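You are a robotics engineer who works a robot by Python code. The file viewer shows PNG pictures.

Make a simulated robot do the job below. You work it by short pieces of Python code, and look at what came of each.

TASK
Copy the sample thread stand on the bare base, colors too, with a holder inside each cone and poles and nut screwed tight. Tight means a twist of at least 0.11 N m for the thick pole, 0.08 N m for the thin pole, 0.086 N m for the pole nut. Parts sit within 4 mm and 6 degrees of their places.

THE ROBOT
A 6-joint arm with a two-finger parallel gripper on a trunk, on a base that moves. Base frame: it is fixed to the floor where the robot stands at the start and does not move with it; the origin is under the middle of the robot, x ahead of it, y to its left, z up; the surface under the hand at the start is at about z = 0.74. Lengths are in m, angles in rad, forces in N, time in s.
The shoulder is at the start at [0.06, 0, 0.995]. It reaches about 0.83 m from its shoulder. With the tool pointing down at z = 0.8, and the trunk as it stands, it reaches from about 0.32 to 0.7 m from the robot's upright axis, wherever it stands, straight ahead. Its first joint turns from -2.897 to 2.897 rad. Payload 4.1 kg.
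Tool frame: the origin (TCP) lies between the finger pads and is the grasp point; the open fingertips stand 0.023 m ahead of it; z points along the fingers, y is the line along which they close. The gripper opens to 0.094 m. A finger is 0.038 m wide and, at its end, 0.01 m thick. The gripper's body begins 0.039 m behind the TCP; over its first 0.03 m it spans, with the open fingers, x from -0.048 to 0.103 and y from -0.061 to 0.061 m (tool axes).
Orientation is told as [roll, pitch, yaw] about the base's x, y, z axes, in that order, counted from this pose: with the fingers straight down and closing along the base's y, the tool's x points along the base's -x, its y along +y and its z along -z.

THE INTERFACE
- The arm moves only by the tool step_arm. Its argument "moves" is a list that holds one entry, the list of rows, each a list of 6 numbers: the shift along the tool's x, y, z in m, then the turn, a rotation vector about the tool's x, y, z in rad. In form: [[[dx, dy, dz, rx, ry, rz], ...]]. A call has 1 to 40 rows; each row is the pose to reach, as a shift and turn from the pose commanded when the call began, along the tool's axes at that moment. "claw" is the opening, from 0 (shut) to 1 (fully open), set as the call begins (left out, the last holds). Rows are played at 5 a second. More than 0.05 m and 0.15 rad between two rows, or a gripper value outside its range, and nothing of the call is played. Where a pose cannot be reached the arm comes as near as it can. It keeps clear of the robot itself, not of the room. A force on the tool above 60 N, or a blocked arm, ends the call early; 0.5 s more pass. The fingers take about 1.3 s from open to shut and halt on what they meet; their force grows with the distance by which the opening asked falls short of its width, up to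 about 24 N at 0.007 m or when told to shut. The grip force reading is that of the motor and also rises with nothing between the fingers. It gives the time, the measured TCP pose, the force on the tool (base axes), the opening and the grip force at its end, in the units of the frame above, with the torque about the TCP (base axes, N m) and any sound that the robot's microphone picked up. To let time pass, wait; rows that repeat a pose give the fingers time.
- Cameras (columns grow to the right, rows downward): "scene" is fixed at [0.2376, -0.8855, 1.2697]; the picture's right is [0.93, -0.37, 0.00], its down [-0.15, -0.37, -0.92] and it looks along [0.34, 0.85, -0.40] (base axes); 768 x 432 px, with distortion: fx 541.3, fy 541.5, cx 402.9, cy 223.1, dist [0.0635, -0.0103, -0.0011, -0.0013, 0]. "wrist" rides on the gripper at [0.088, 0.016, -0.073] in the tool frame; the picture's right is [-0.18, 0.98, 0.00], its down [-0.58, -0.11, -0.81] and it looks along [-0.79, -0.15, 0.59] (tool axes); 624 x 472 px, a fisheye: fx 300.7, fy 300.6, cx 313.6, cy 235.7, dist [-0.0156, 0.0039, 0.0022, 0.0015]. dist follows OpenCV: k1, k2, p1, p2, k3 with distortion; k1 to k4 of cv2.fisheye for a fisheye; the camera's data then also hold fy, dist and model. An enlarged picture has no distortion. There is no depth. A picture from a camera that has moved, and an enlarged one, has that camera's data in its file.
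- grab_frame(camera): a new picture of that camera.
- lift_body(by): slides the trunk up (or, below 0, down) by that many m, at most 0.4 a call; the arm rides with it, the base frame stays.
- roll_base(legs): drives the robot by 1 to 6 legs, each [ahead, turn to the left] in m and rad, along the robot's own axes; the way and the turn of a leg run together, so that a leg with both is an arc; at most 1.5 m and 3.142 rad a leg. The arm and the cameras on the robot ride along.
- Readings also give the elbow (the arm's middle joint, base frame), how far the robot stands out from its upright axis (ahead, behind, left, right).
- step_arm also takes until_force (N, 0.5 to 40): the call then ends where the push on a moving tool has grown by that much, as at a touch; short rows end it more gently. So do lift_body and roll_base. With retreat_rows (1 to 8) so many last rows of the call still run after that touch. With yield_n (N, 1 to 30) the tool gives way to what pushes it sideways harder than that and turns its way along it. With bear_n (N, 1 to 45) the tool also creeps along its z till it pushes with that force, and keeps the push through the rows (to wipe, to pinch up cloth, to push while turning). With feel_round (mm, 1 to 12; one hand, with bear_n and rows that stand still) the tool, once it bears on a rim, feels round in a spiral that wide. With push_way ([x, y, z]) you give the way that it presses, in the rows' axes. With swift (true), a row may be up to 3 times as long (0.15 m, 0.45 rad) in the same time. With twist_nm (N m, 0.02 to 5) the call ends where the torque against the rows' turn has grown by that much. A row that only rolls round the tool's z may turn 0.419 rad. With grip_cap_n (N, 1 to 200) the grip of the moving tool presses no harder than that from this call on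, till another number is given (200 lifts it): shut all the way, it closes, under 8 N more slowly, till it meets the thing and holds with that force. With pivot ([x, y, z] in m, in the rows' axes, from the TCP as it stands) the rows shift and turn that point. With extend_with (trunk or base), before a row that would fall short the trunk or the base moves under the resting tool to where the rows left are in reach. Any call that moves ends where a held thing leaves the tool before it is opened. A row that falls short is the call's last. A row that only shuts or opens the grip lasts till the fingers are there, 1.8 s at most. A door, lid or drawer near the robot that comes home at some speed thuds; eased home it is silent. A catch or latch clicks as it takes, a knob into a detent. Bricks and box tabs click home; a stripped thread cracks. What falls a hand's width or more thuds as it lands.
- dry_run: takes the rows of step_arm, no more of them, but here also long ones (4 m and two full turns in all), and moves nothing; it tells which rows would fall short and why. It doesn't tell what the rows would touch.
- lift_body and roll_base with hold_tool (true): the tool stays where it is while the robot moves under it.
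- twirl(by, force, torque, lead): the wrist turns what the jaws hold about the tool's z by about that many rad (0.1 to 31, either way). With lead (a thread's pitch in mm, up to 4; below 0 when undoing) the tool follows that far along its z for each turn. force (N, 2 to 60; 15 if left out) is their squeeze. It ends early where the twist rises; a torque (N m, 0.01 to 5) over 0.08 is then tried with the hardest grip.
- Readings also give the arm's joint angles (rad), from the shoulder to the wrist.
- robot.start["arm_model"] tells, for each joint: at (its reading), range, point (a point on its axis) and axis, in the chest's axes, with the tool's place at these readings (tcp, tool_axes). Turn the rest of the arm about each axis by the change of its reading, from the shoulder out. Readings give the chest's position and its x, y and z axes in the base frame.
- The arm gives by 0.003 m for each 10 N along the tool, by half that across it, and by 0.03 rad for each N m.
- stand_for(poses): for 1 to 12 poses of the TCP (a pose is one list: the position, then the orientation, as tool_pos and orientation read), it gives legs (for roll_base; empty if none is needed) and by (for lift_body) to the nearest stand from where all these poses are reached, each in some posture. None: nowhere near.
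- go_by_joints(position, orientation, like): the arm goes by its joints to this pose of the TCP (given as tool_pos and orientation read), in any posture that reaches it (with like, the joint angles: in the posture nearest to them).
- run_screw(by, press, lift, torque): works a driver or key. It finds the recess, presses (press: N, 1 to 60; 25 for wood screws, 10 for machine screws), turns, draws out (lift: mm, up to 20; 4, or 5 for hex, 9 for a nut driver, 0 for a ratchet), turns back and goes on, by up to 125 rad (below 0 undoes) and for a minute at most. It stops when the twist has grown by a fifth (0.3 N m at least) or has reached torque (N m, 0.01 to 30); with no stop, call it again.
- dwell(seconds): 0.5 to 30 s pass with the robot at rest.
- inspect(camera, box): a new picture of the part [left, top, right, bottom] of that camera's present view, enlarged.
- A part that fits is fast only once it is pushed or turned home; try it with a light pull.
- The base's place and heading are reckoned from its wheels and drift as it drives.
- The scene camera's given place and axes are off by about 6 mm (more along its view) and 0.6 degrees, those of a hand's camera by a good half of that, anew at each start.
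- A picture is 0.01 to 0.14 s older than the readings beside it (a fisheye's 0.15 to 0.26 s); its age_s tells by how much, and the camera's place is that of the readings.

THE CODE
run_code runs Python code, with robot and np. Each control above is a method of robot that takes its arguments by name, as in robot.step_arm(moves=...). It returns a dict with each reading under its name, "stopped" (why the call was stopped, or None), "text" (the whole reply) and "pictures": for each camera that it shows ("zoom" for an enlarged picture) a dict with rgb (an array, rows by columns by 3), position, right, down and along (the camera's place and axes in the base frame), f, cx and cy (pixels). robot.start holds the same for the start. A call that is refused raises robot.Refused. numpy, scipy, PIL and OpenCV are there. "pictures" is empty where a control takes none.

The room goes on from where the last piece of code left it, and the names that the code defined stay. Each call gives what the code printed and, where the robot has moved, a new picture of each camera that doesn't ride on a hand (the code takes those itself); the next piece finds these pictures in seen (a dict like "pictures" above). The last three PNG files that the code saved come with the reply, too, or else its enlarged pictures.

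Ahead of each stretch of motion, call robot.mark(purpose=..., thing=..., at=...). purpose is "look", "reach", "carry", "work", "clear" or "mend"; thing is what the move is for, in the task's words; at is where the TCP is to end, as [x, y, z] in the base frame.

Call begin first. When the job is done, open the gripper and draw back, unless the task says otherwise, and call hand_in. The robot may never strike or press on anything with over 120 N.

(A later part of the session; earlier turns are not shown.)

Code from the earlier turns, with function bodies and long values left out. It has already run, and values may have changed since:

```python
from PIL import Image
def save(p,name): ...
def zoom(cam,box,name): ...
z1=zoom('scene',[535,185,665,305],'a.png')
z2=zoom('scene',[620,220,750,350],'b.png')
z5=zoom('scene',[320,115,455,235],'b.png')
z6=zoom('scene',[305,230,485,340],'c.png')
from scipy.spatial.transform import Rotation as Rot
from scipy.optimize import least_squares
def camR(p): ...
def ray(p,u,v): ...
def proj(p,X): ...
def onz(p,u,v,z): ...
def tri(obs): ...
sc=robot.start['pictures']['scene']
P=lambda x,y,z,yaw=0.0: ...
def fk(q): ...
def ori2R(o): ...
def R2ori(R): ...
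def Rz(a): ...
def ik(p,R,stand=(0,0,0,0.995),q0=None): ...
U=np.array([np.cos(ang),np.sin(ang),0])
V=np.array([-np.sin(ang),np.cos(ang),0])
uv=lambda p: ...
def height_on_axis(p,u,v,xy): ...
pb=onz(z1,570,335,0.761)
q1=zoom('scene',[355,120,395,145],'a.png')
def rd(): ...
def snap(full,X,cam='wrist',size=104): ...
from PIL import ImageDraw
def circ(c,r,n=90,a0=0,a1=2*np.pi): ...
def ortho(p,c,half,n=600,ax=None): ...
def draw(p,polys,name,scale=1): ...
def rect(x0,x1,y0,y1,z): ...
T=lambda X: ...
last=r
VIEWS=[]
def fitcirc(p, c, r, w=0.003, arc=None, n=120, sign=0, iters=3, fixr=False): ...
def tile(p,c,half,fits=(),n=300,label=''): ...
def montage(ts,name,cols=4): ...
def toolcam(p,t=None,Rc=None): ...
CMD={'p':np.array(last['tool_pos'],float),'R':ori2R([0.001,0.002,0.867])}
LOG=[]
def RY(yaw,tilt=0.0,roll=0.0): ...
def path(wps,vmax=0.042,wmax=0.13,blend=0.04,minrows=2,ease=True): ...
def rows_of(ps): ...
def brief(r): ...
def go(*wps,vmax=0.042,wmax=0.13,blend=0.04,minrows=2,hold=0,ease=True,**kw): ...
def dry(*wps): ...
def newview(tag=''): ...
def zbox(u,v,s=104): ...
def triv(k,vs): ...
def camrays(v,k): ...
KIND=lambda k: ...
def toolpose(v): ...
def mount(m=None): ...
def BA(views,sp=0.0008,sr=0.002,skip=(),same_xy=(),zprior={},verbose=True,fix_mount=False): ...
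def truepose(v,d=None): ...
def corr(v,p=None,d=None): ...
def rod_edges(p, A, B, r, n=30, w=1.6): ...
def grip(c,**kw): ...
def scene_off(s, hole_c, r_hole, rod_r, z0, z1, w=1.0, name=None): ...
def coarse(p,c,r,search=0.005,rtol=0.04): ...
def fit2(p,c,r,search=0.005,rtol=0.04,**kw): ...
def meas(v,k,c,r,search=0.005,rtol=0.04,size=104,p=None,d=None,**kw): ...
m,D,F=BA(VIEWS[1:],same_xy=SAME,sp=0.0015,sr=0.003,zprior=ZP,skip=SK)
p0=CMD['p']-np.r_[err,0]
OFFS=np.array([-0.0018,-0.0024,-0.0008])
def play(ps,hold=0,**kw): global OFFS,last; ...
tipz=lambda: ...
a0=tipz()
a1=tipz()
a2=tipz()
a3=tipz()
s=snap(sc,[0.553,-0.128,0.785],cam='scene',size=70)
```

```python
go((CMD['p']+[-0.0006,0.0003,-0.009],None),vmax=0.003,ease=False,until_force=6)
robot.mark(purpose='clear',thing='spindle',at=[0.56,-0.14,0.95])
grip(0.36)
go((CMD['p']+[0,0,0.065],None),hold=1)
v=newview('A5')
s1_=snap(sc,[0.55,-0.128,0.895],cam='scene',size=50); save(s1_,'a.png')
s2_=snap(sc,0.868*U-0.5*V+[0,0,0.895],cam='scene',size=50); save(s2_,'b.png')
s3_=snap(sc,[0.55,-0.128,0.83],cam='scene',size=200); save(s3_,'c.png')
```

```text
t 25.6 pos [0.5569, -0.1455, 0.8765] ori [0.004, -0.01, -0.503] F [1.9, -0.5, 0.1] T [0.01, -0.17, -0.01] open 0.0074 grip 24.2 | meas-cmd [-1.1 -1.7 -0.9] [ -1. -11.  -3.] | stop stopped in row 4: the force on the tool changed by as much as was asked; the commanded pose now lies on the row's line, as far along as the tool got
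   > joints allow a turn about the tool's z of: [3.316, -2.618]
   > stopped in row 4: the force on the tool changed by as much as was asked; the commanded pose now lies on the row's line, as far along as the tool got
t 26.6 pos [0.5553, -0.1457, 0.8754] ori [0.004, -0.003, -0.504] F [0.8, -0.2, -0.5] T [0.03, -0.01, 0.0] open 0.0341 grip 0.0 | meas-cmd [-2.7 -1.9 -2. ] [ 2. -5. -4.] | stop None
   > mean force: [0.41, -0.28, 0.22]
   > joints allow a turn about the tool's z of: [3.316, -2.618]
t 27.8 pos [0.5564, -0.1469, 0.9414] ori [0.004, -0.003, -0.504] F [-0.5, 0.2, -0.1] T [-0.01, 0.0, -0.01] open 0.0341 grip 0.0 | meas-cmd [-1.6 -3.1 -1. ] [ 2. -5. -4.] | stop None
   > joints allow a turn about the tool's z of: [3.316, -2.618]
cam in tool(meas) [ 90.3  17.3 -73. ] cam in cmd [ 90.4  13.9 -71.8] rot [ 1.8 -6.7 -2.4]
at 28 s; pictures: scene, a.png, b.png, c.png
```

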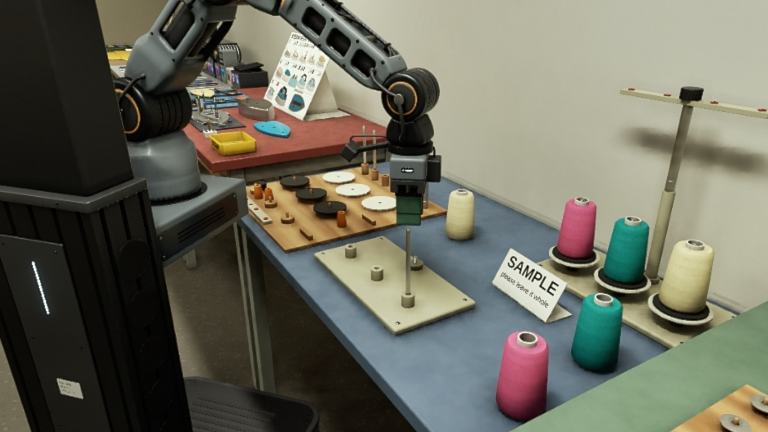

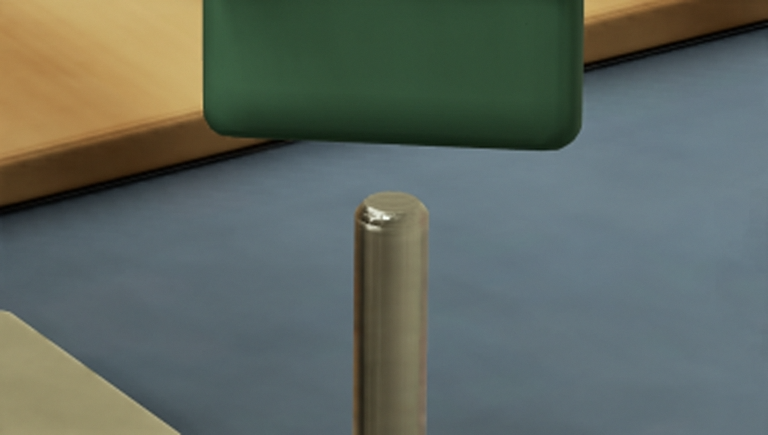

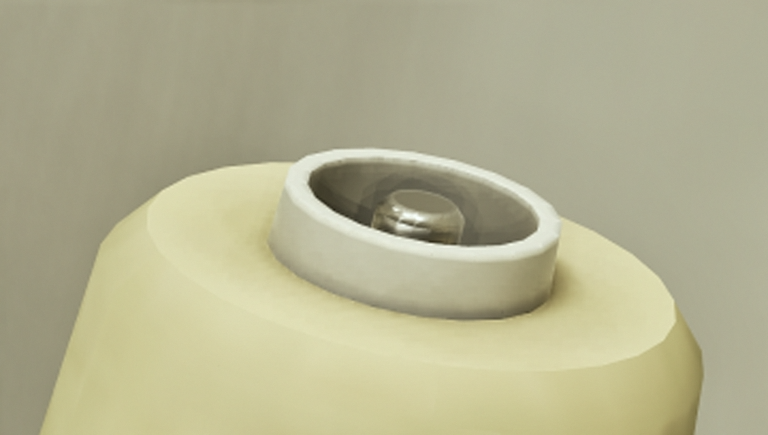

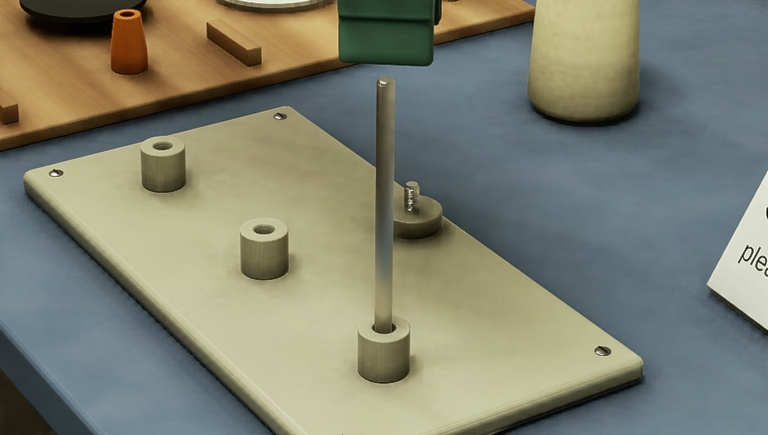

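```python
SO={}
g=lambda X: snap(sc,X,cam='scene',size=50)
def scirc(k,X0,r,rtol=0.06,search=0.005,size=50):
    p=snap(sc,X0,cam='scene',size=size); f=fit2(p,X0,r,search,rtol); SO[k]=(p,proj(p,f['c'])[0]); print(k,f['c'],round(f['r'],4),round(float(f['score']),2)); return tile(p,f['c'],r*1.6,[f],label=k)
ts=[]
for k,q in [('s1',(207,64)),('s2',(311,150))]: ts.append(scirc(k,onz(z6,*q,0.774),0.012))
ts.append(scirc('boss',onz(z6,464,128,0.761),0.016))
for k,q in [('d3',(356,316)),('d2',(257,268)),('d1',(206,222))]: ts.append(scirc(k,onz(z5,*q,0.757),0.047,size=70,rtol=0.03,search=0.01))
montage(ts,'a.png',cols=6)
cs={k:g(X) for k,X in [('c1',onz(z6,97,93,.753)),('c2',onz(z6,328,34,.753)),('c3',onz(z6,660,276,.753)),('c4',onz(z6,394,368,.753)),('k1',onz(z1,172,291,0.753)),('k4',onz(z2,375,408,0.753)),('k3',onz(z2,541,321,0.753)),('foot',pb)]}
montage([p['rgb'][67:367,234:534] for p in cs.values()],'b.png')
```

```text
s1 [0.5108 0.0904 0.774 ] 0.0121 0.75
s2 [ 0.5303 -0.0187  0.774 ] 0.0123 0.81
boss [ 0.617  -0.0033  0.761 ] 0.0157 0.47
d3 [0.6639 0.3419 0.757 ] 0.0467 0.83
d2 [0.6286 0.4636 0.757 ] 0.0469 0.95
d1 [0.6217 0.5805 0.757 ] 0.0468 0.94
at 28 s; pictures: a.png, b.png
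```

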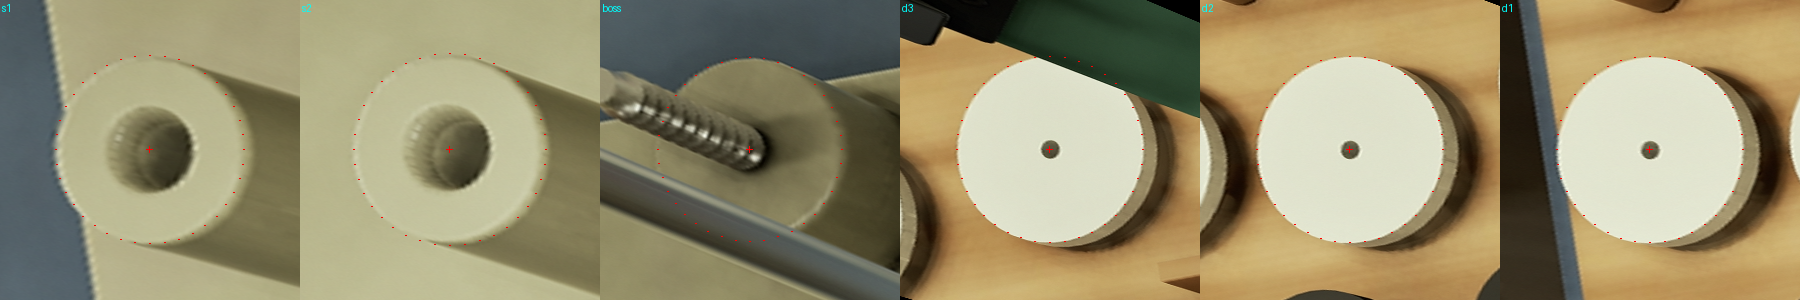

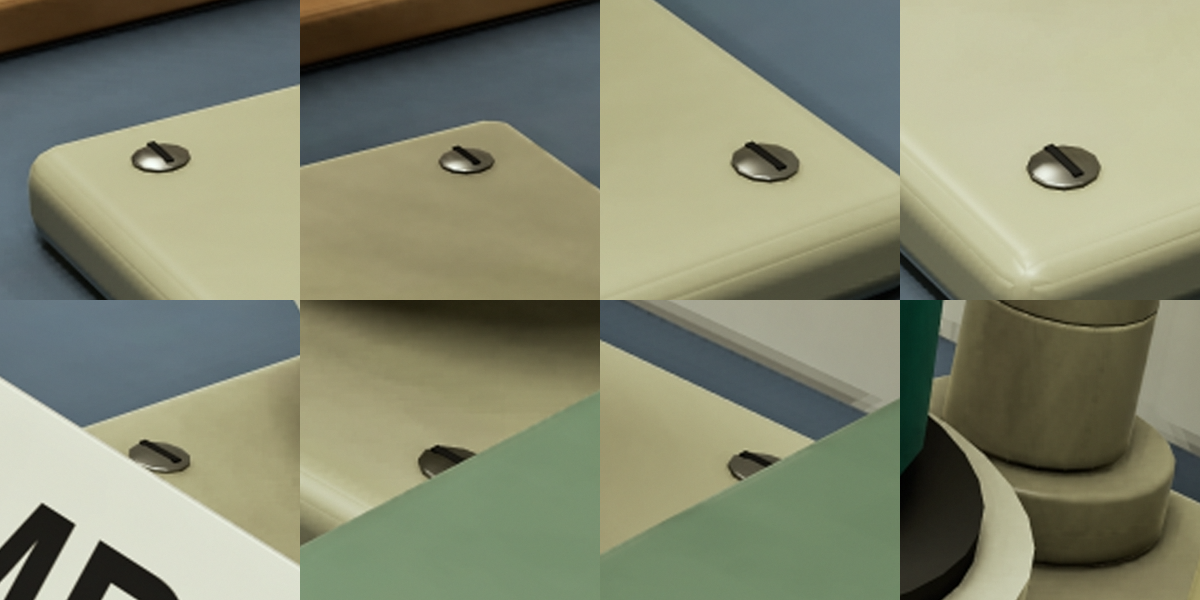

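```python
pk={'c1':(161,158),'c2':(466-300,161),'c3':(765-600,163),'c4':(1063-900,168),'k1':(159,458-300),'k4':(451-300,464-300),'k3':(759-600,467-300)}
for k,q in pk.items(): SO[k]=(cs[k],np.array([q[0]+234,q[1]+67.]))
def scam(p,x):
    q=dict(p); R=Rot.from_rotvec(x[3:6]).as_matrix(); q['position']=np.array(p['position'])+x[:3]
    for k in('right','down','along'): q[k]=R@np.array(p[k])
    return q
loc={'c1':(-0.07,0.15,0),'c2':(0.07,0.15,0),'c3':(0.07,-0.15,0),'c4':(-0.07,-0.15,0)}
def res(x):
    out=[x[:3]/0.03,x[3:6]/0.015]
    for k in ['s1','s2','boss','c2','c3','c4']:
        p,q=SO[k]; out.append((proj(scam(p,x),F[k][0])[0]-q)/(p['f']*0.0004))
    for k in ['d1','d3']:
        p,q=SO[k]; out.append((proj(scam(p,x),F[k][0])[0]-q)/(p['f']*0.002))
    for k,o in [('c%d'%i,6) for i in (1,2,3,4)]+[('k%d'%i,9) for i in (1,3,4)]:
        X=np.array([x[o],x[o+1],0.7523])+Rz(x[o+2])@(np.array(loc['c'+k[1]])*x[12]); p,q=SO[k]; out.append((proj(scam(p,x),X)[0]-q)/(p['f']*0.0003))
    return np.concatenate(out)
so=least_squares(res,np.r_[np.zeros(6),0.565,-0.03,0.16,0.95,-0.22,0.16,1.0]); SX=so.x; print(SX,so.cost); print(so.fun.round(1))
B0=np.array([SX[6],SX[7],0]); K0=np.array([SX[9],SX[10],0])
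sl={k:Rz(-SX[8])@(F[k][0]-B0) for k in ['s1','s2','s3','boss']}; print(sl)
print('mine',height_on_axis(scam(s1_,SX),391,203,F['s3'][0]))
print('sample spindle',height_on_axis(scam(s2_,SX),421,201,K0+Rz(SX[11])@sl['s3']),'cone top',height_on_axis(scam(s2_,SX),424,197,K0+Rz(SX[11])@sl['s3']))
print('loose spindle',height_on_axis(scam(q1,SX),539,256,F['hsp3'][0]))
```

```text
[-0.012  -0.0056 -0.0082  0.0027 -0.0076 -0.0205  0.5624 -0.0316  0.1575  0.9521 -0.2476  0.1576  0.9999] 4.106358776085355
[-0.4 -0.2 -0.3  0.2 -0.5 -1.4 -0.2 -0.1 -0.   0.1 -0.3  0.7  0.5 -0.7 -0.2 -0.2  0.3  0.2  0.1 -0.1  0.2 -0.1  0.3  0.4  0.1  0.6 -0.6 -0.   0.3 -0.4 -0.6
 -1.3 -0.1  0.7  0.6 -0. ]
{'s1': array([-0.0248,  0.1109,  0.7738]), 's2': array([-0.025 ,  0.0004,  0.7738]), 's3': array([-0.0251, -0.11  ,  0.7738]), 'boss': array([0.0624, 0.0003, 0.7612])}
mine (np.float64(0.8971612059329894), np.float64(0.0002981551720273169), np.float64(0.8939321192228612))
sample spindle (np.float64(0.8972744761524781), np.float64(0.0007958399736280009), np.float64(0.9651068083089914)) cone top (np.float64(0.8977629814219057), np.float64(0.0009717039054139405), np.float64(0.9649223906285687))
loose spindle (np.float64(0.8928069248133803), np.float64(9.429624863785094e-05), np.float64(1.5017535625155614))
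at 28 s; pictures: none, as the robot has not moved
```

```python
def rod_in_tool(cupkey):
    v=newview('g'+cupkey); cf=corr(v); t=meas(v,cupkey,F[cupkey][0],0.0109,search=0.007)
    f=v['m'][cupkey]; tp_,Rt=truepose(v); ct=Rt.T@(f['c']-tp_)
    pz=toolcam(zbox(315,220,150),*mount()); e=rod_edges(pz,[0.002,0,-0.012],[0.002,0,0.04],0.004,w=1.6)
    print('cup in tool',ct,'rod off',e['off'],e['rad']); draw(pz,e['pts'],'b.png'); montage([t],'a.png',cols=1)
    return v,ct,e
g2=np.array([0.7511,0.4678,0.8748])+F['hsp2'][0]-F['hsp3'][0]
robot.mark(purpose='reach',thing='spindle',at=g2.tolist())
go(([0.66,0.30,0.965],RY(0.1)),(g2+[-0.005,-0.005,0.065],RY(0.35)),(g2,None),hold=1,blend=0.05)
v,ct,e=rod_in_tool('hsp2')
```

```text
t 32.3 pos [0.7408, 0.526, 0.8737] ori [-0.001, 0.001, 0.346] F [-0.2, -0.4, -0.6] T [-0.04, -0.02, -0.01] open 0.0341 grip 0.1 | meas-cmd [-1.  -1.1 -1.1] [-1.  1. -4.] | stop None
   > joints allow a turn about the tool's z of: [2.793, -3.142]
cam in tool(meas) [ 88.2  17.1 -72.9] cam in cmd [ 89.3  16.8 -71.9] rot [-1.1  0.1 -3.5]
hsp2 [0.739  0.5266 0.7786] 0.01078 inl 0.87 score 0.73
cup in tool [0.0014 0.0004 0.0951] rod off [-0.0002 -0.0003] [0.0039 0.0039]
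at 32 s; pictures: scene, b.png, a.png
```

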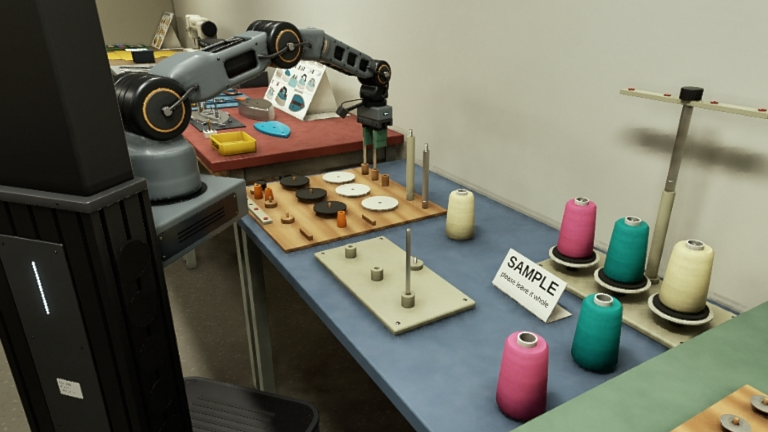

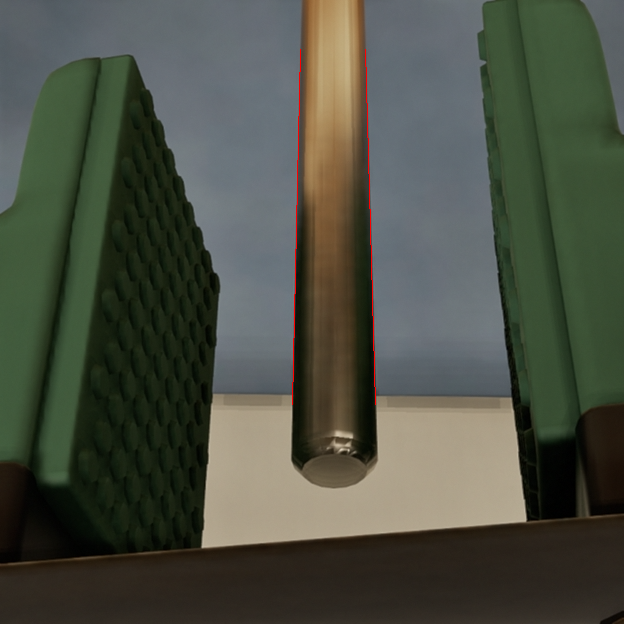

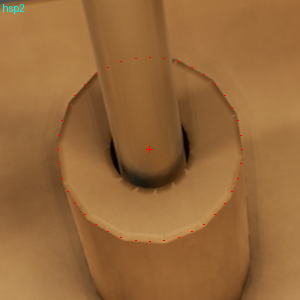

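```python
def carry_spindle(sk,yaw,xr,via):
    r=grip(0.0); assert 0.003<r['opening']<0.011
    Rg=RY(yaw); tgt=F[sk][0]+[0.0026,0.0007,0.1345]-Rg@np.array([xr,0,0])
    robot.mark(purpose='carry',thing='spindle',at=(tgt-[0,0,0.031]).tolist())
    p0=CMD['p'].copy()
    a=path([(p0+[0,0,0.04],None)],vmax=0.02,ease=False)
    keep=dict(CMD); CMD['p']=a[-1][0]
    b=path([(p0+[-0.02,-0.01,0.08],None)]+via+[(tgt+[0,0.005,0.035],Rg),(tgt,Rg)],blend=0.06); CMD.update(keep)
    play(a+b,hold=1)
def line_up(sk,xr):
    v=newview('p'+sk); t=meas(v,sk,F[sk][0],0.0119,search=0.006,rtol=0.03); f=v['m'][sk]
    tp_,Rt=truepose(v); St=Rt.T@(f['c']-tp_)
    pz=toolcam(v['z'][sk],*mount()); e=rod_edges(pz,[xr,0,0.06],[xr,0,0.115],0.004,w=0.6)
    o2=(np.array([xr,0,0])-St)@e['n']+e['off'][1]; n2=Rt@e['n']; print('socket in tool',St,'rod',e['off'],e['rad'])
    s=scam(robot.inspect(camera='scene',box=(lambda q:[int(q[0]-35),int(q[1]-20),int(q[0]+35),int(q[1]+20)])(proj(scam(sc,SX),F[sk][0]+[0,0,0.012])[0]))['pictures']['zoom'],SX)
    e1=rod_edges(s,F[sk][0]+[0,0,0.016],F[sk][0]+[0,0,0.045],0.004,w=1.5); o1=e1['off'][0]; n1=e1['n']; print('scene',e1['off'],e1['rad'])
    draw(s,e1['pts']+[circ(F[sk][0],0.012,60)],'b.png'); save(v['z'][sk],'a.png')
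    err=np.linalg.solve(np.array([n1[:2],n2[:2]]),[o1,o2]); print('rod - hole',err,'=> rod in tool',St+Rt.T@np.r_[err,0]); return err
carry_spindle('s2',-0.45,0.0012,[([0.63,0.27,0.965],RY(0.0))])
err=line_up('s2',0.0012)
```

```text
t 33.5 pos [0.7405, 0.5256, 0.8742] ori [-0.001, -0.001, 0.346] F [-0.5, -0.4, 0.0] T [0.0, 0.02, 0.01] open 0.0075 grip 24.2 | meas-cmd [-1.3 -1.5 -0.6] [-1. -1. -4.] | stop None
   > mean force: [-0.06, -0.06, 0.23]
   > joints allow a turn about the tool's z of: [2.793, -3.142]
t 38.1 pos [0.5397, -0.0358, 0.9073] ori [-0.004, 0.0, -0.453] F [-0.1, 0.3, -0.5] T [0.0, -0.01, -0.03] open 0.0075 grip 23.5 | meas-cmd [-1.6 -0.9 -1. ] [-4.  2. -3.] | stop None
   > joints allow a turn about the tool's z of: [3.142, -2.793]
cam in tool(meas) [ 89.2  16.6 -73.7] cam in cmd [ 90.2  15.6 -72.6] rot [-4.2  0.9 -2.3]
s2 [ 0.5373 -0.0346  0.7738] 0.01192 inl 0.79 score 0.78
socket in tool [0.0018 0.0003 0.1343] rod [ 0. -0.] [0.0039 0.004 ]
scene [-0.0009 -0.0009] [0.0039 0.0038]
rod - hole [ 0.0007 -0.0007] => rod in tool [ 0.0008 -0.      0.1343]
at 38 s; pictures: scene, b.png, a.png
```

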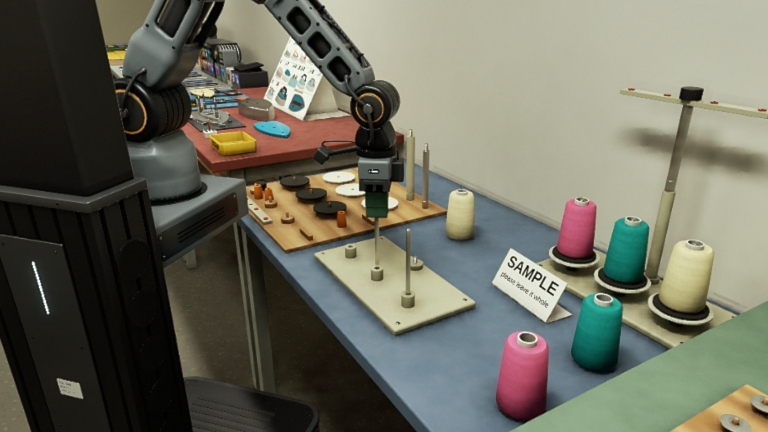

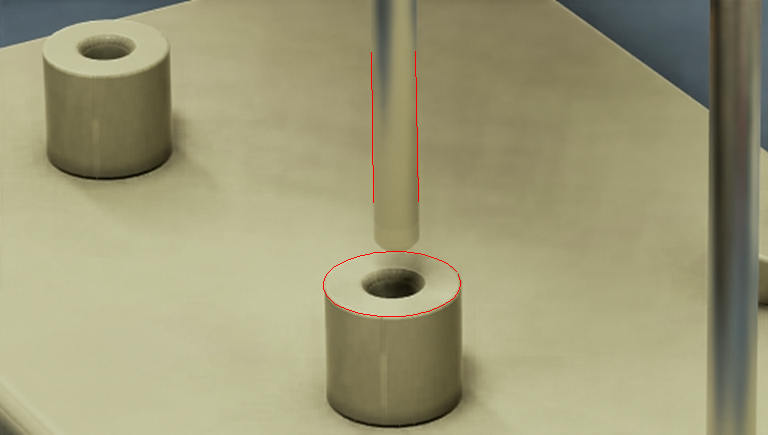

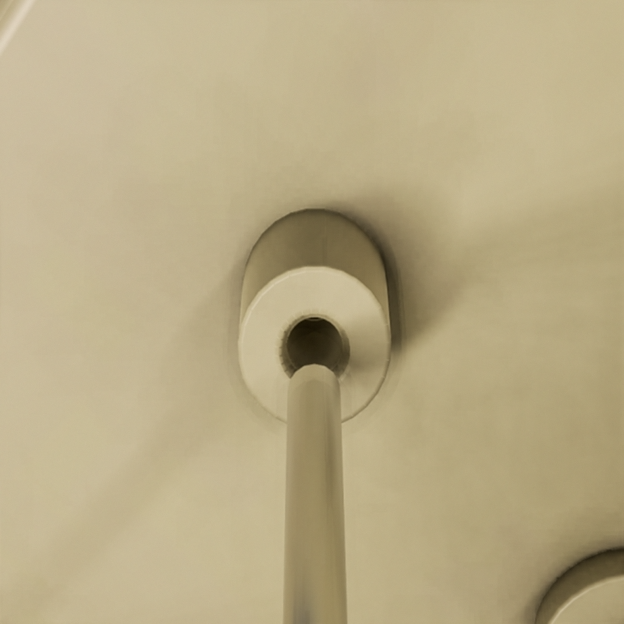

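```python
def seat_spindle(err):
    p0=CMD['p']-np.r_[err,0]
    robot.mark(purpose='work',thing='spindle',at=(p0-[0,0,0.031]).tolist())
    r=go((p0+[0,0,-0.005],None),(p0+[0,0,-0.036],None),vmax=0.004,blend=0.002,ease=False,until_force=10)
    dz=p0[2]-CMD['p'][2]; print('went down',dz); assert dz>0.028
    robot.mark(purpose='clear',thing='spindle',at=(CMD['p']+[0,0,0.07]).tolist())
    grip(0.36)
seat_spindle(err*0.8)
g1=np.array([0.7511,0.4678,0.8748])+F['hsp1'][0]-F['hsp3'][0]
p0=CMD['p'].copy()
go((p0+[0,0,0.055],None))
robot.mark(purpose='reach',thing='spindle',at=g1.tolist())
go((p0+[0.01,0.05,0.08],None),([0.65,0.32,0.965],RY(0.1)),(g1+[-0.005,-0.01,0.06],RY(0.35)),(g1,None),hold=1,blend=0.05)
v,ct,e=rod_in_tool('hsp1')
```

```text
t 40.8 pos [0.5398, -0.0354, 0.8773] ori [-0.004, -0.002, -0.453] F [0.1, 0.0, 0.5] T [-0.04, -0.07, -0.02] open 0.0075 grip 23.7 | meas-cmd [-1.  -1.1 -1. ] [-4. -0. -3.] | stop stopped in row 10: the force on the tool changed by as much as was asked; the commanded pose now lies on the row's line, as far along as the tool got
   > joints allow a turn about the tool's z of: [3.142, -2.793]
   > stopped in row 10: the force on the tool changed by as much as was asked; the commanded pose now lies on the row's line, as far along as the tool got
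went down 0.02995969368280793
t 41.5 pos [0.5398, -0.0355, 0.8772] ori [-0.004, -0.002, -0.453] F [-0.7, -0.1, 0.1] T [-0.01, -0.03, 0.01] open 0.0343 grip 0.0 | meas-cmd [-1.  -1.2 -1.1] [-4. -0. -3.] | stop None
   > mean force: [0.11, -0.05, 0.02]
   > joints allow a turn about the tool's z of: [3.142, -2.793]
t 42.6 pos [0.5389, -0.035, 0.9322] ori [-0.004, -0.002, -0.453] F [-0.7, -0.2, -0.4] T [0.02, 0.0, 0.01] open 0.0343 grip 0.0 | meas-cmd [-1.9 -0.7 -1.1] [-4. -0. -3.] | stop None
   > joints allow a turn about the tool's z of: [3.142, -2.793]
t 46.8 pos [0.7317, 0.5856, 0.8749] ori [-0.001, 0.002, 0.345] F [0.5, 0.4, -0.1] T [0.03, 0.0, 0.01] open 0.0343 grip 0.0 | meas-cmd [-0.7 -1.   0.1] [-2.  2. -5.] | stop None
   > joints allow a turn about the tool's z of: [2.618, -3.142]
cam in tool(meas) [ 88.6  18.3 -73.4] cam in cmd [ 89.4  18.2 -73.7] rot [-3.   1.1 -4.9]
hsp1 [0.7282 0.5876 0.7786] 0.01076 inl 0.88 score 0.72
cup in tool [0.0018 0.0013 0.0968] rod off [-0.001  -0.0011] [0.0039 0.004 ]
at 47 s; pictures: scene, b.png, a.png
```

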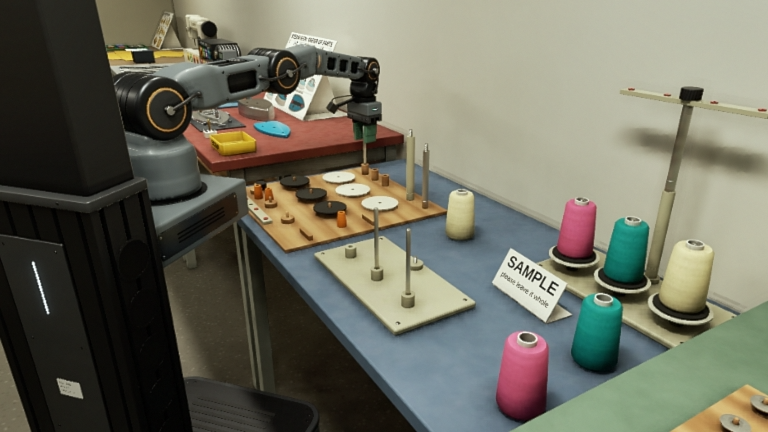

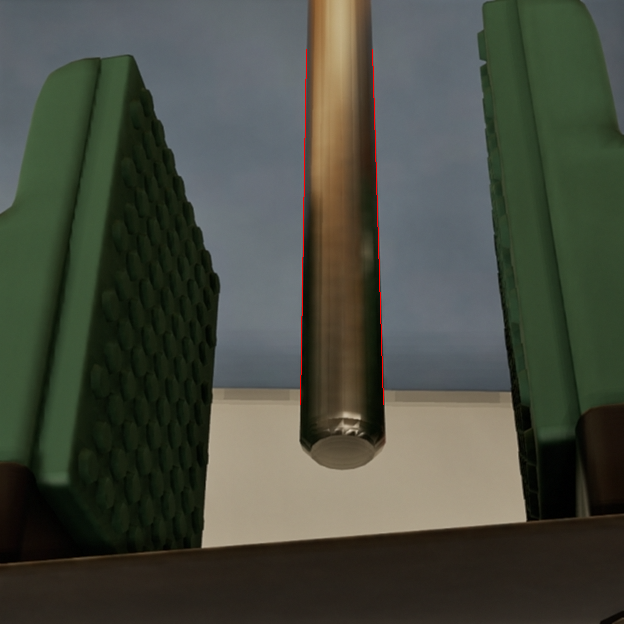

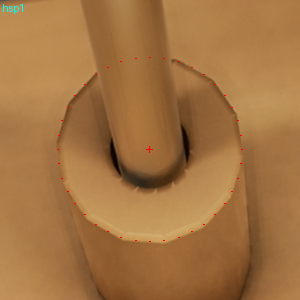

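```python
CMD_new=CMD['p']+CMD['R']@np.array([0,0.001,0.0015])
def grip(c,shift=None,**kw):
    p=CMD['p']+(0 if shift is None else np.array(shift)); return play([(p,CMD['R'].copy())]*(1 if shift is None else 7),claw=c,**kw)
def carry_spindle(sk,yaw,xr,via,shift=None):
    r=grip(0.0,shift); assert 0.003<r['opening']<0.011
    Rg=RY(yaw); tgt=F[sk][0]+[0.0022,0.001,0.1345]-Rg@np.array([xr,0,0])
    robot.mark(purpose='carry',thing='spindle',at=(tgt-[0,0,0.031]).tolist())
    p0=CMD['p'].copy()
    a=path([(p0+[0,0,0.04],None)],vmax=0.02,ease=False)
    keep=dict(CMD); CMD['p']=a[-1][0]
    b=path([(p0+[-0.02,-0.015,0.07],None)]+via+[(tgt+[0,0.005,0.03],Rg),(tgt,Rg)],blend=0.06); CMD.update(keep)
    play(a+b,hold=1)
carry_spindle('s1',-0.35,0.0013,[([0.62,0.33,0.955],RY(0.0))],shift=CMD['R']@np.array([0,0.001,0.0015]))
err=line_up('s1',0.0013)
```

```text
t 48.3 pos [0.7314, 0.5858, 0.8719] ori [-0.001, 0.002, 0.345] F [1.1, -1.0, 0.5] T [0.04, 0.01, 0.02] open 0.0072 grip 23.7 | meas-cmd [-0.7 -1.7 -1.4] [-2.  2. -5.] | stop None
   > mean force: [0.24, -0.07, 0.09]
   > joints allow a turn about the tool's z of: [2.618, -3.142]
t 52.7 pos [0.5209, 0.0746, 0.9067] ori [-0.001, -0.001, -0.351] F [0.6, 0.0, -1.0] T [-0.04, 0.02, -0.03] open 0.0072 grip 23.6 | meas-cmd [-3.1 -0.1 -1.6] [-1. -1. -1.] | stop None
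   > joints allow a turn about the tool's z of: [2.967, -2.793]
cam in tool(meas) [ 87.9  16.4 -73.9] cam in cmd [ 90.8  15.5 -72.2] rot [-2.7 -1.7 -1.5]
s1 [0.5186 0.0744 0.7738] 0.01168 inl 0.75 score 0.75
socket in tool [ 0.0026 -0.0007  0.134 ] rod [0.0003 0.0003] [0.004 0.004]
scene [0.0015 0.0015] [0.004 0.004]
rod - hole [-0.0011  0.0014] => rod in tool [0.0042 0.0002 0.134 ]
at 53 s; pictures: scene, b.png, a.png
```

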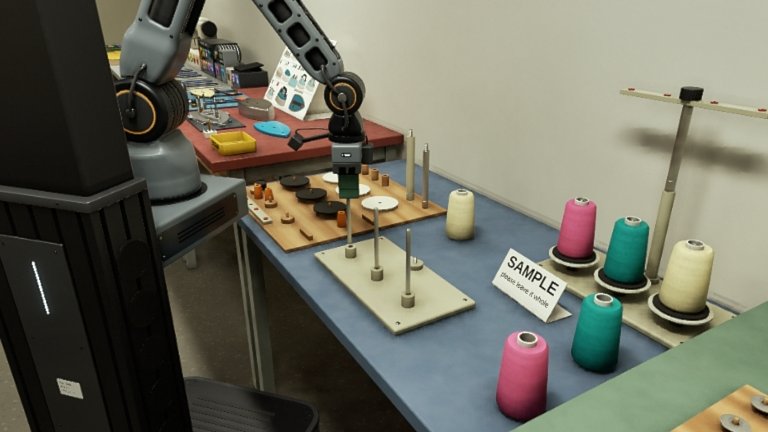

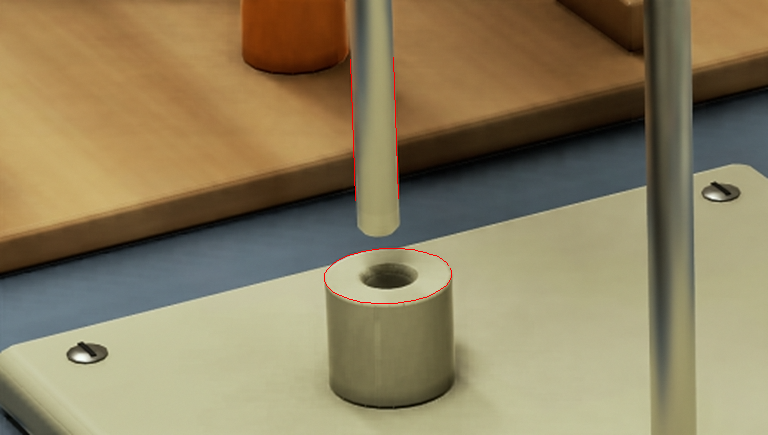

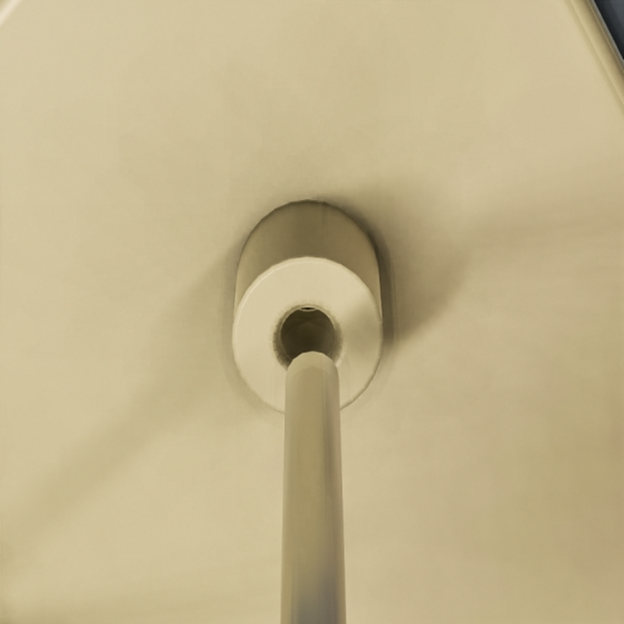

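```python
def ssnap(X,size=70):
    q=proj(scam(sc,SX),X)[0]; l=int(np.clip(q[0]-size/2,0,768-size)); t=int(np.clip(q[1]-size*9/32,0,432-size*9/16))
    return scam(robot.inspect(camera='scene',box=[l,t,l+size,t+int(size*9/16)])['pictures']['zoom'],SX)
tp_,Rt=truepose(VIEWS[-1]); s=ssnap(tp_+[0,0,0.05],170)
def sideview(p,tp_,Rt,y,name):
    c=tp_+Rt@np.array([0.025,y,-0.05]); im=Image.fromarray(ortho(p,c,0.09,900,ax=(-Rt[:,0],Rt[:,2]))); d=ImageDraw.Draw(im)
    for x in np.arange(-0.06,0.111,0.01):
        px=450-(x-0.025)*5000; d.line([px,0,px,900],fill=(255,0,0) if abs(x)<1e-6 else (255,255,0),width=1); d.text((px+2,2),'%d'%round(x*1000),fill=(255,0,0))
    for z in np.arange(-0.13,0.04,0.01):
        py=450+(z+0.05)*5000; d.line([0,py,20,py],fill=(255,0,0)); d.text((22,py-5),'%d'%round(z*1000),fill=(255,0,0))
    im.save(name)
sideview(s,tp_,Rt,0.0,'a.png'); save(s,'b.png')
pw=robot.grab_frame(camera='wrist')['pictures']['wrist']; pz=toolcam(pw,*mount())
for q in [(320,275),(320,352)]:
    o,d=ray(pz,*q); print(q,[(o+d*(x-o[0])/d[0]).round(4).tolist() for x in (0.025,0.027,0.029)])
seat_spindle(err*0.9)
```

```text
(320, 275) [[0.025, 0.0037, -0.0387], [0.027, 0.0041, -0.0398], [0.029, 0.0044, -0.041]]
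(320, 352) [[0.025, 0.0037, -0.0589], [0.027, 0.0041, -0.0594], [0.029, 0.0044, -0.0599]]
t 55.4 pos [0.523, 0.0716, 0.8768] ori [-0.001, -0.001, -0.351] F [0.1, -0.4, 0.5] T [0.06, -0.01, -0.01] open 0.0072 grip 23.9 | meas-cmd [-2.  -1.8 -1. ] [-1. -1. -1.] | stop stopped in row 10: the force on the tool changed by as much as was asked; the commanded pose now lies on the row's line, as far along as the tool got
   > joints allow a turn about the tool's z of: [2.967, -2.793]
   > stopped in row 10: the force on the tool changed by as much as was asked; the commanded pose now lies on the row's line, as far along as the tool got
went down 0.030471010727621484
t 56.4 pos [0.523, 0.0715, 0.8767] ori [-0.001, -0.001, -0.351] F [0.2, -0.5, -0.1] T [-0.01, -0.01, 0.0] open 0.0341 grip 0.1 | meas-cmd [-2.  -1.9 -1.1] [-1. -1. -1.] | stop None
   > mean force: [0.1, -0.11, 0.06]
   > joints allow a turn about the tool's z of: [2.967, -2.793]
at 56 s; pictures: scene, a.png, b.png
```

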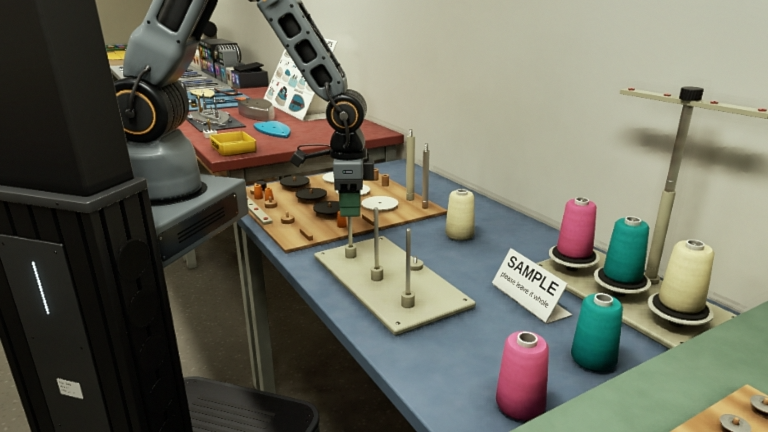

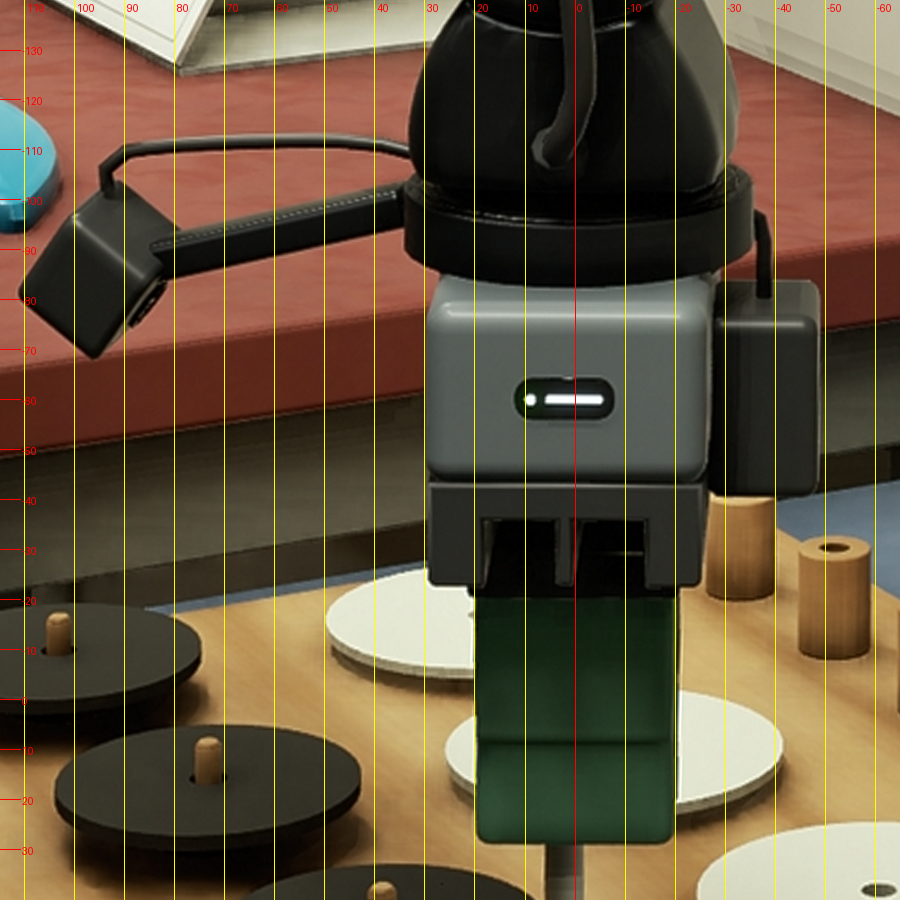

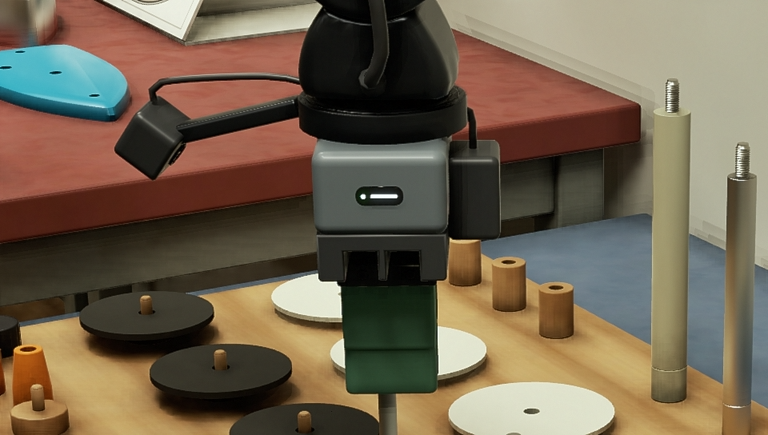

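```python
YA=0.157; TILT=0.04; Rd=RY(YA,TILT); FW=np.array([np.cos(YA),np.sin(YA),0])
hov=np.r_[F['d1'][0][:2],0.805]+0.033*FW+[0.001,0.001,0]
p0=CMD['p'].copy()
go((p0+[0,0,0.05],None))
robot.mark(purpose='reach',thing='dish',at=(hov-[0,0,0.032]).tolist())
go((p0+[0.01,0.05,0.07],None),(hov+[-0.02,-0.06,0.07],Rd),(hov,Rd),claw=1.0,hold=1,blend=0.06)
v=newview('d1'); save(v['full'],'b.png')
ts=[meas(v,'d1',F['d1'][0],0.0467,search=0.008,rtol=0.04,size=220)]
ts.append(meas(v,'hd1',v['m']['d1']['c'],0.0046,search=0.002,rtol=0.1))
ts.append(meas(v,'hsp1',F['hsp1'][0],0.0108,search=0.006)); ts.append(meas(v,'hsp2',F['hsp2'][0],0.0108,search=0.006))
montage(ts,'a.png')
s=ssnap(F['d1'][0]+[0.01,0,0.012],70); save(s,'c.png')
```

```text
t 57.5 pos [0.5242, 0.0726, 0.9261] ori [-0.001, -0.003, -0.351] F [0.1, 0.6, 0.0] T [0.01, 0.0, 0.03] open 0.0341 grip 0.1 | meas-cmd [-0.8 -0.8 -1.7] [-2. -2. -1.] | stop None
   > joints allow a turn about the tool's z of: [2.967, -2.793]
t 61.2 pos [0.6761, 0.572, 0.8031] ori [-0.001, 0.038, 0.155] F [-0.5, -0.4, 0.6] T [-0.01, 0.04, 0.03] open 0.0939 grip 0.1 | meas-cmd [-1.3 -2.  -1.9] [-1. -2. -2.] | stop None
   > joints allow a turn about the tool's z of: [2.443, -3.316]
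cam in tool(meas) [ 88.5  17.5 -72.1] cam in cmd [ 90.2  15.9 -69.9] rot [ 0.6 -4.7 -2.3]
d1 [0.6425 0.5672 0.7563] 0.04704 inl 1.0 score 0.99
hd1 [0.6425 0.5672 0.7563] 0.00468 inl 1.0 score 0.99
hsp1 [0.7297 0.585  0.7786] 0.01107 inl 0.83 score 0.91
hsp2 [0.7392 0.5257 0.7786] 0.01083 inl 0.71 score 0.93
at 61 s; pictures: scene, b.png, a.png, c.png
```

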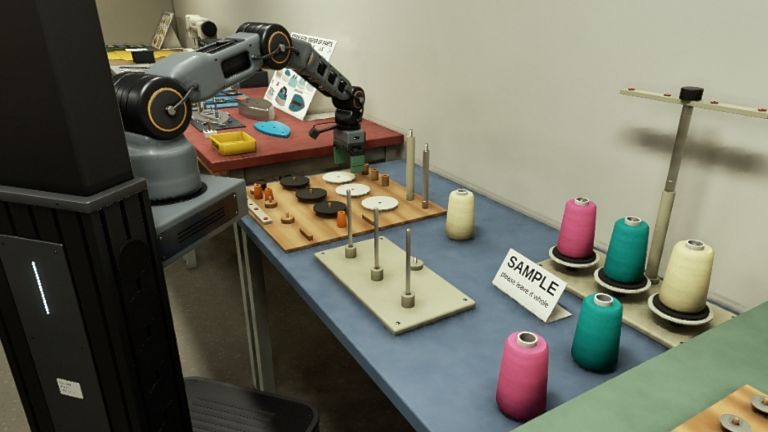

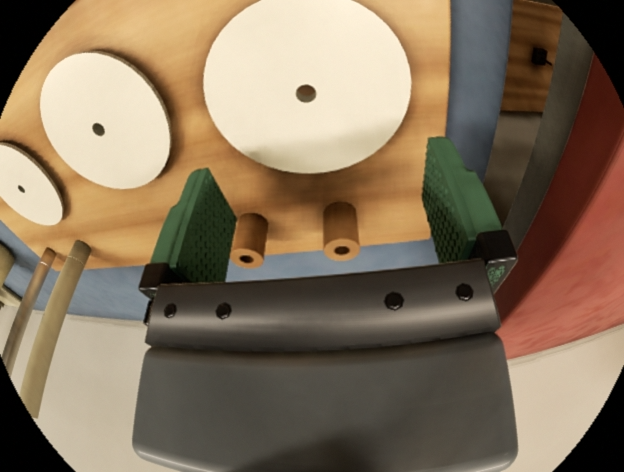

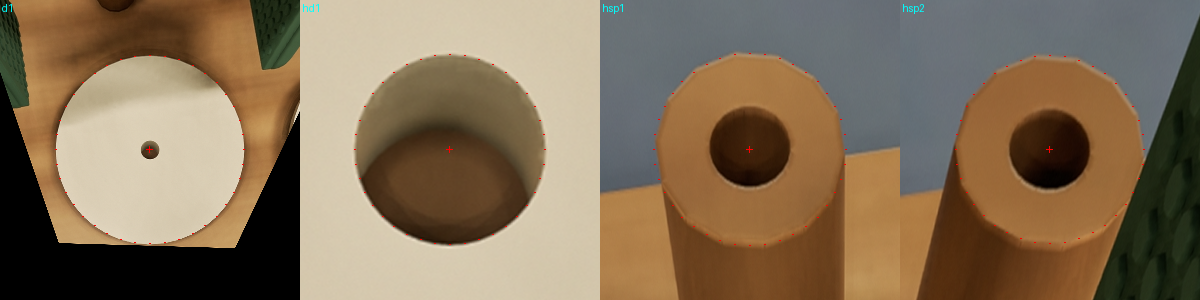

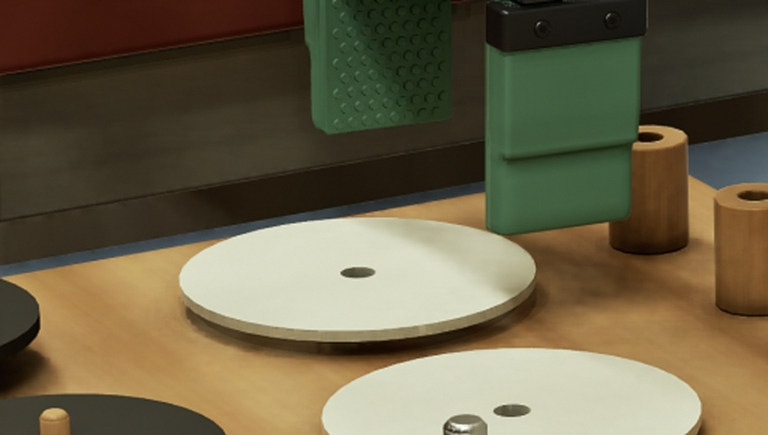

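```python
def disc_in_tool(v,k,r_true):
    # centre of a level disc in the tool frame, the range taken from its known radius
    f=v['m'][k]; o=np.array(f['cam']['position']); c=o+(f['c']-o)*r_true/f['r']; tp_,Rt=truepose(v); return Rt.T@(c-tp_),c
ct,c=disc_in_tool(v,'d1',0.047); print(ct,c)
want=np.array([0.031,0,0.0245])
tgt=CMD['p']+CMD['R']@(ct-want); print(tgt)
go((tgt,None),hold=1,vmax=0.02)
v=newview('d1b'); save(v['full'],'b.png')
ts=[meas(v,'d1',c,0.047,search=0.005,rtol=0.04,size=270)]
ct,c=disc_in_tool(v,'d1',0.047); print(ct,c); montage(ts,'a.png',cols=1)
```

```text
[ 0.032  -0.0008  0.0472] [0.6424 0.5672 0.7564]
[0.6756 0.573  0.7824]
t 62.5 pos [0.6753, 0.5711, 0.7816] ori [0.001, 0.037, 0.157] F [-0.7, 0.0, -0.9] T [-0.02, 0.01, 0.02] open 0.0939 grip 0.1 | meas-cmd [-0.3 -1.9 -0.8] [ 1. -3. -0.] | stop None
   > joints allow a turn about the tool's z of: [2.443, -3.316]
cam in tool(meas) [ 89.7  18.9 -72. ] cam in cmd [ 90.5  17.  -71. ] rot [-0.2 -4.4 -3. ]
d1 [0.6416 0.5678 0.7564] 0.04728 inl 0.98 score 0.99
[ 0.0317 -0.0001  0.025 ] [0.6412 0.5679 0.757 ]
at 63 s; pictures: scene, b.png, a.png
```

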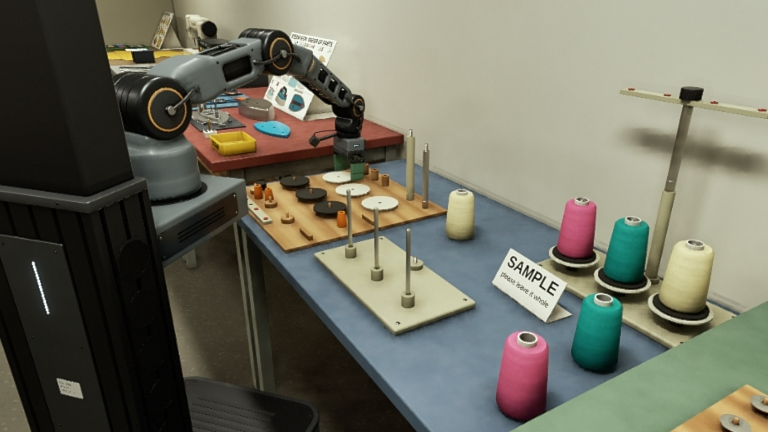

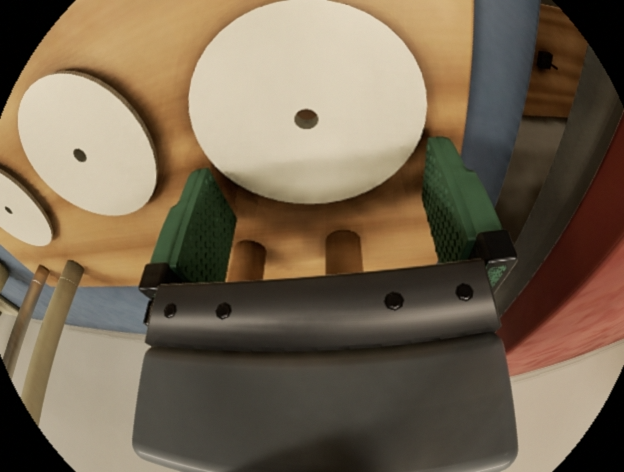

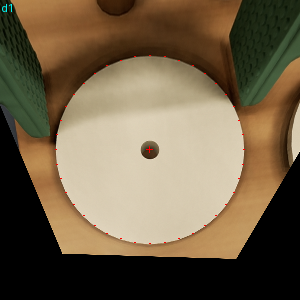

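```python
z0=CMD['p'][2]
r=go((CMD['p']+[-0.0004,0,-0.0095],None),vmax=0.002,ease=False,until_force=2.5)
print('down',z0-CMD['p'][2])
r=grip(0.0,shift=[0,0,0.0004],grip_cap_n=14)
v=newview('d1c'); save(v['full'],'b.png')
ts=[meas(v,'d1',c,0.047,search=0.005,rtol=0.04,size=290)]
ct,c2=disc_in_tool(v,'d1',0.047); print(ct,c2)
montage([zbox(195,160)['rgb'],zbox(430,135)['rgb']],'a.png',cols=2)
s=ssnap(F['d1'][0]+[0.01,0,0.006],60); save(s,'c.png')
```

```text
t 64.2 pos [0.6758, 0.5707, 0.7744] ori [0.001, 0.037, 0.157] F [0.3, 0.7, 0.9] T [-0.01, -0.01, 0.01] open 0.0939 grip 0.1 | meas-cmd [ 0.4 -2.3 -1.2] [ 1. -3. -0.] | stop stopped in row 5: the force on the tool changed by as much as was asked; the commanded pose now lies on the row's line, as far along as the tool got
   > joints allow a turn about the tool's z of: [2.443, -3.316]
   > stopped in row 5: the force on the tool changed by as much as was asked; the commanded pose now lies on the row's line, as far along as the tool got
down 0.006792499999999979
t 66.2 pos [0.6754, 0.5712, 0.7736] ori [0.001, 0.037, 0.157] F [-0.5, 0.3, -0.2] T [0.0, -0.02, -0.01] open 0.0887 grip 12.1 | meas-cmd [ 0.  -1.8 -2.4] [ 1. -3. -0.] | stop None
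   > mean force: [-0.06, 0.05, -0.05]
   > joints allow a turn about the tool's z of: [2.443, -3.316]
cam in tool(meas) [ 88.7  18.1 -73.5] cam in cmd [ 89.1  16.3 -70.8] rot [ 1.2 -6.6 -1.5]
d1 [0.6427 0.5675 0.757 ] 0.04736 inl 0.98 score 0.99
[ 0.0323 -0.0001  0.0177] [0.6422 0.5676 0.7578]
at 66 s; pictures: scene, b.png, a.png, c.png
```

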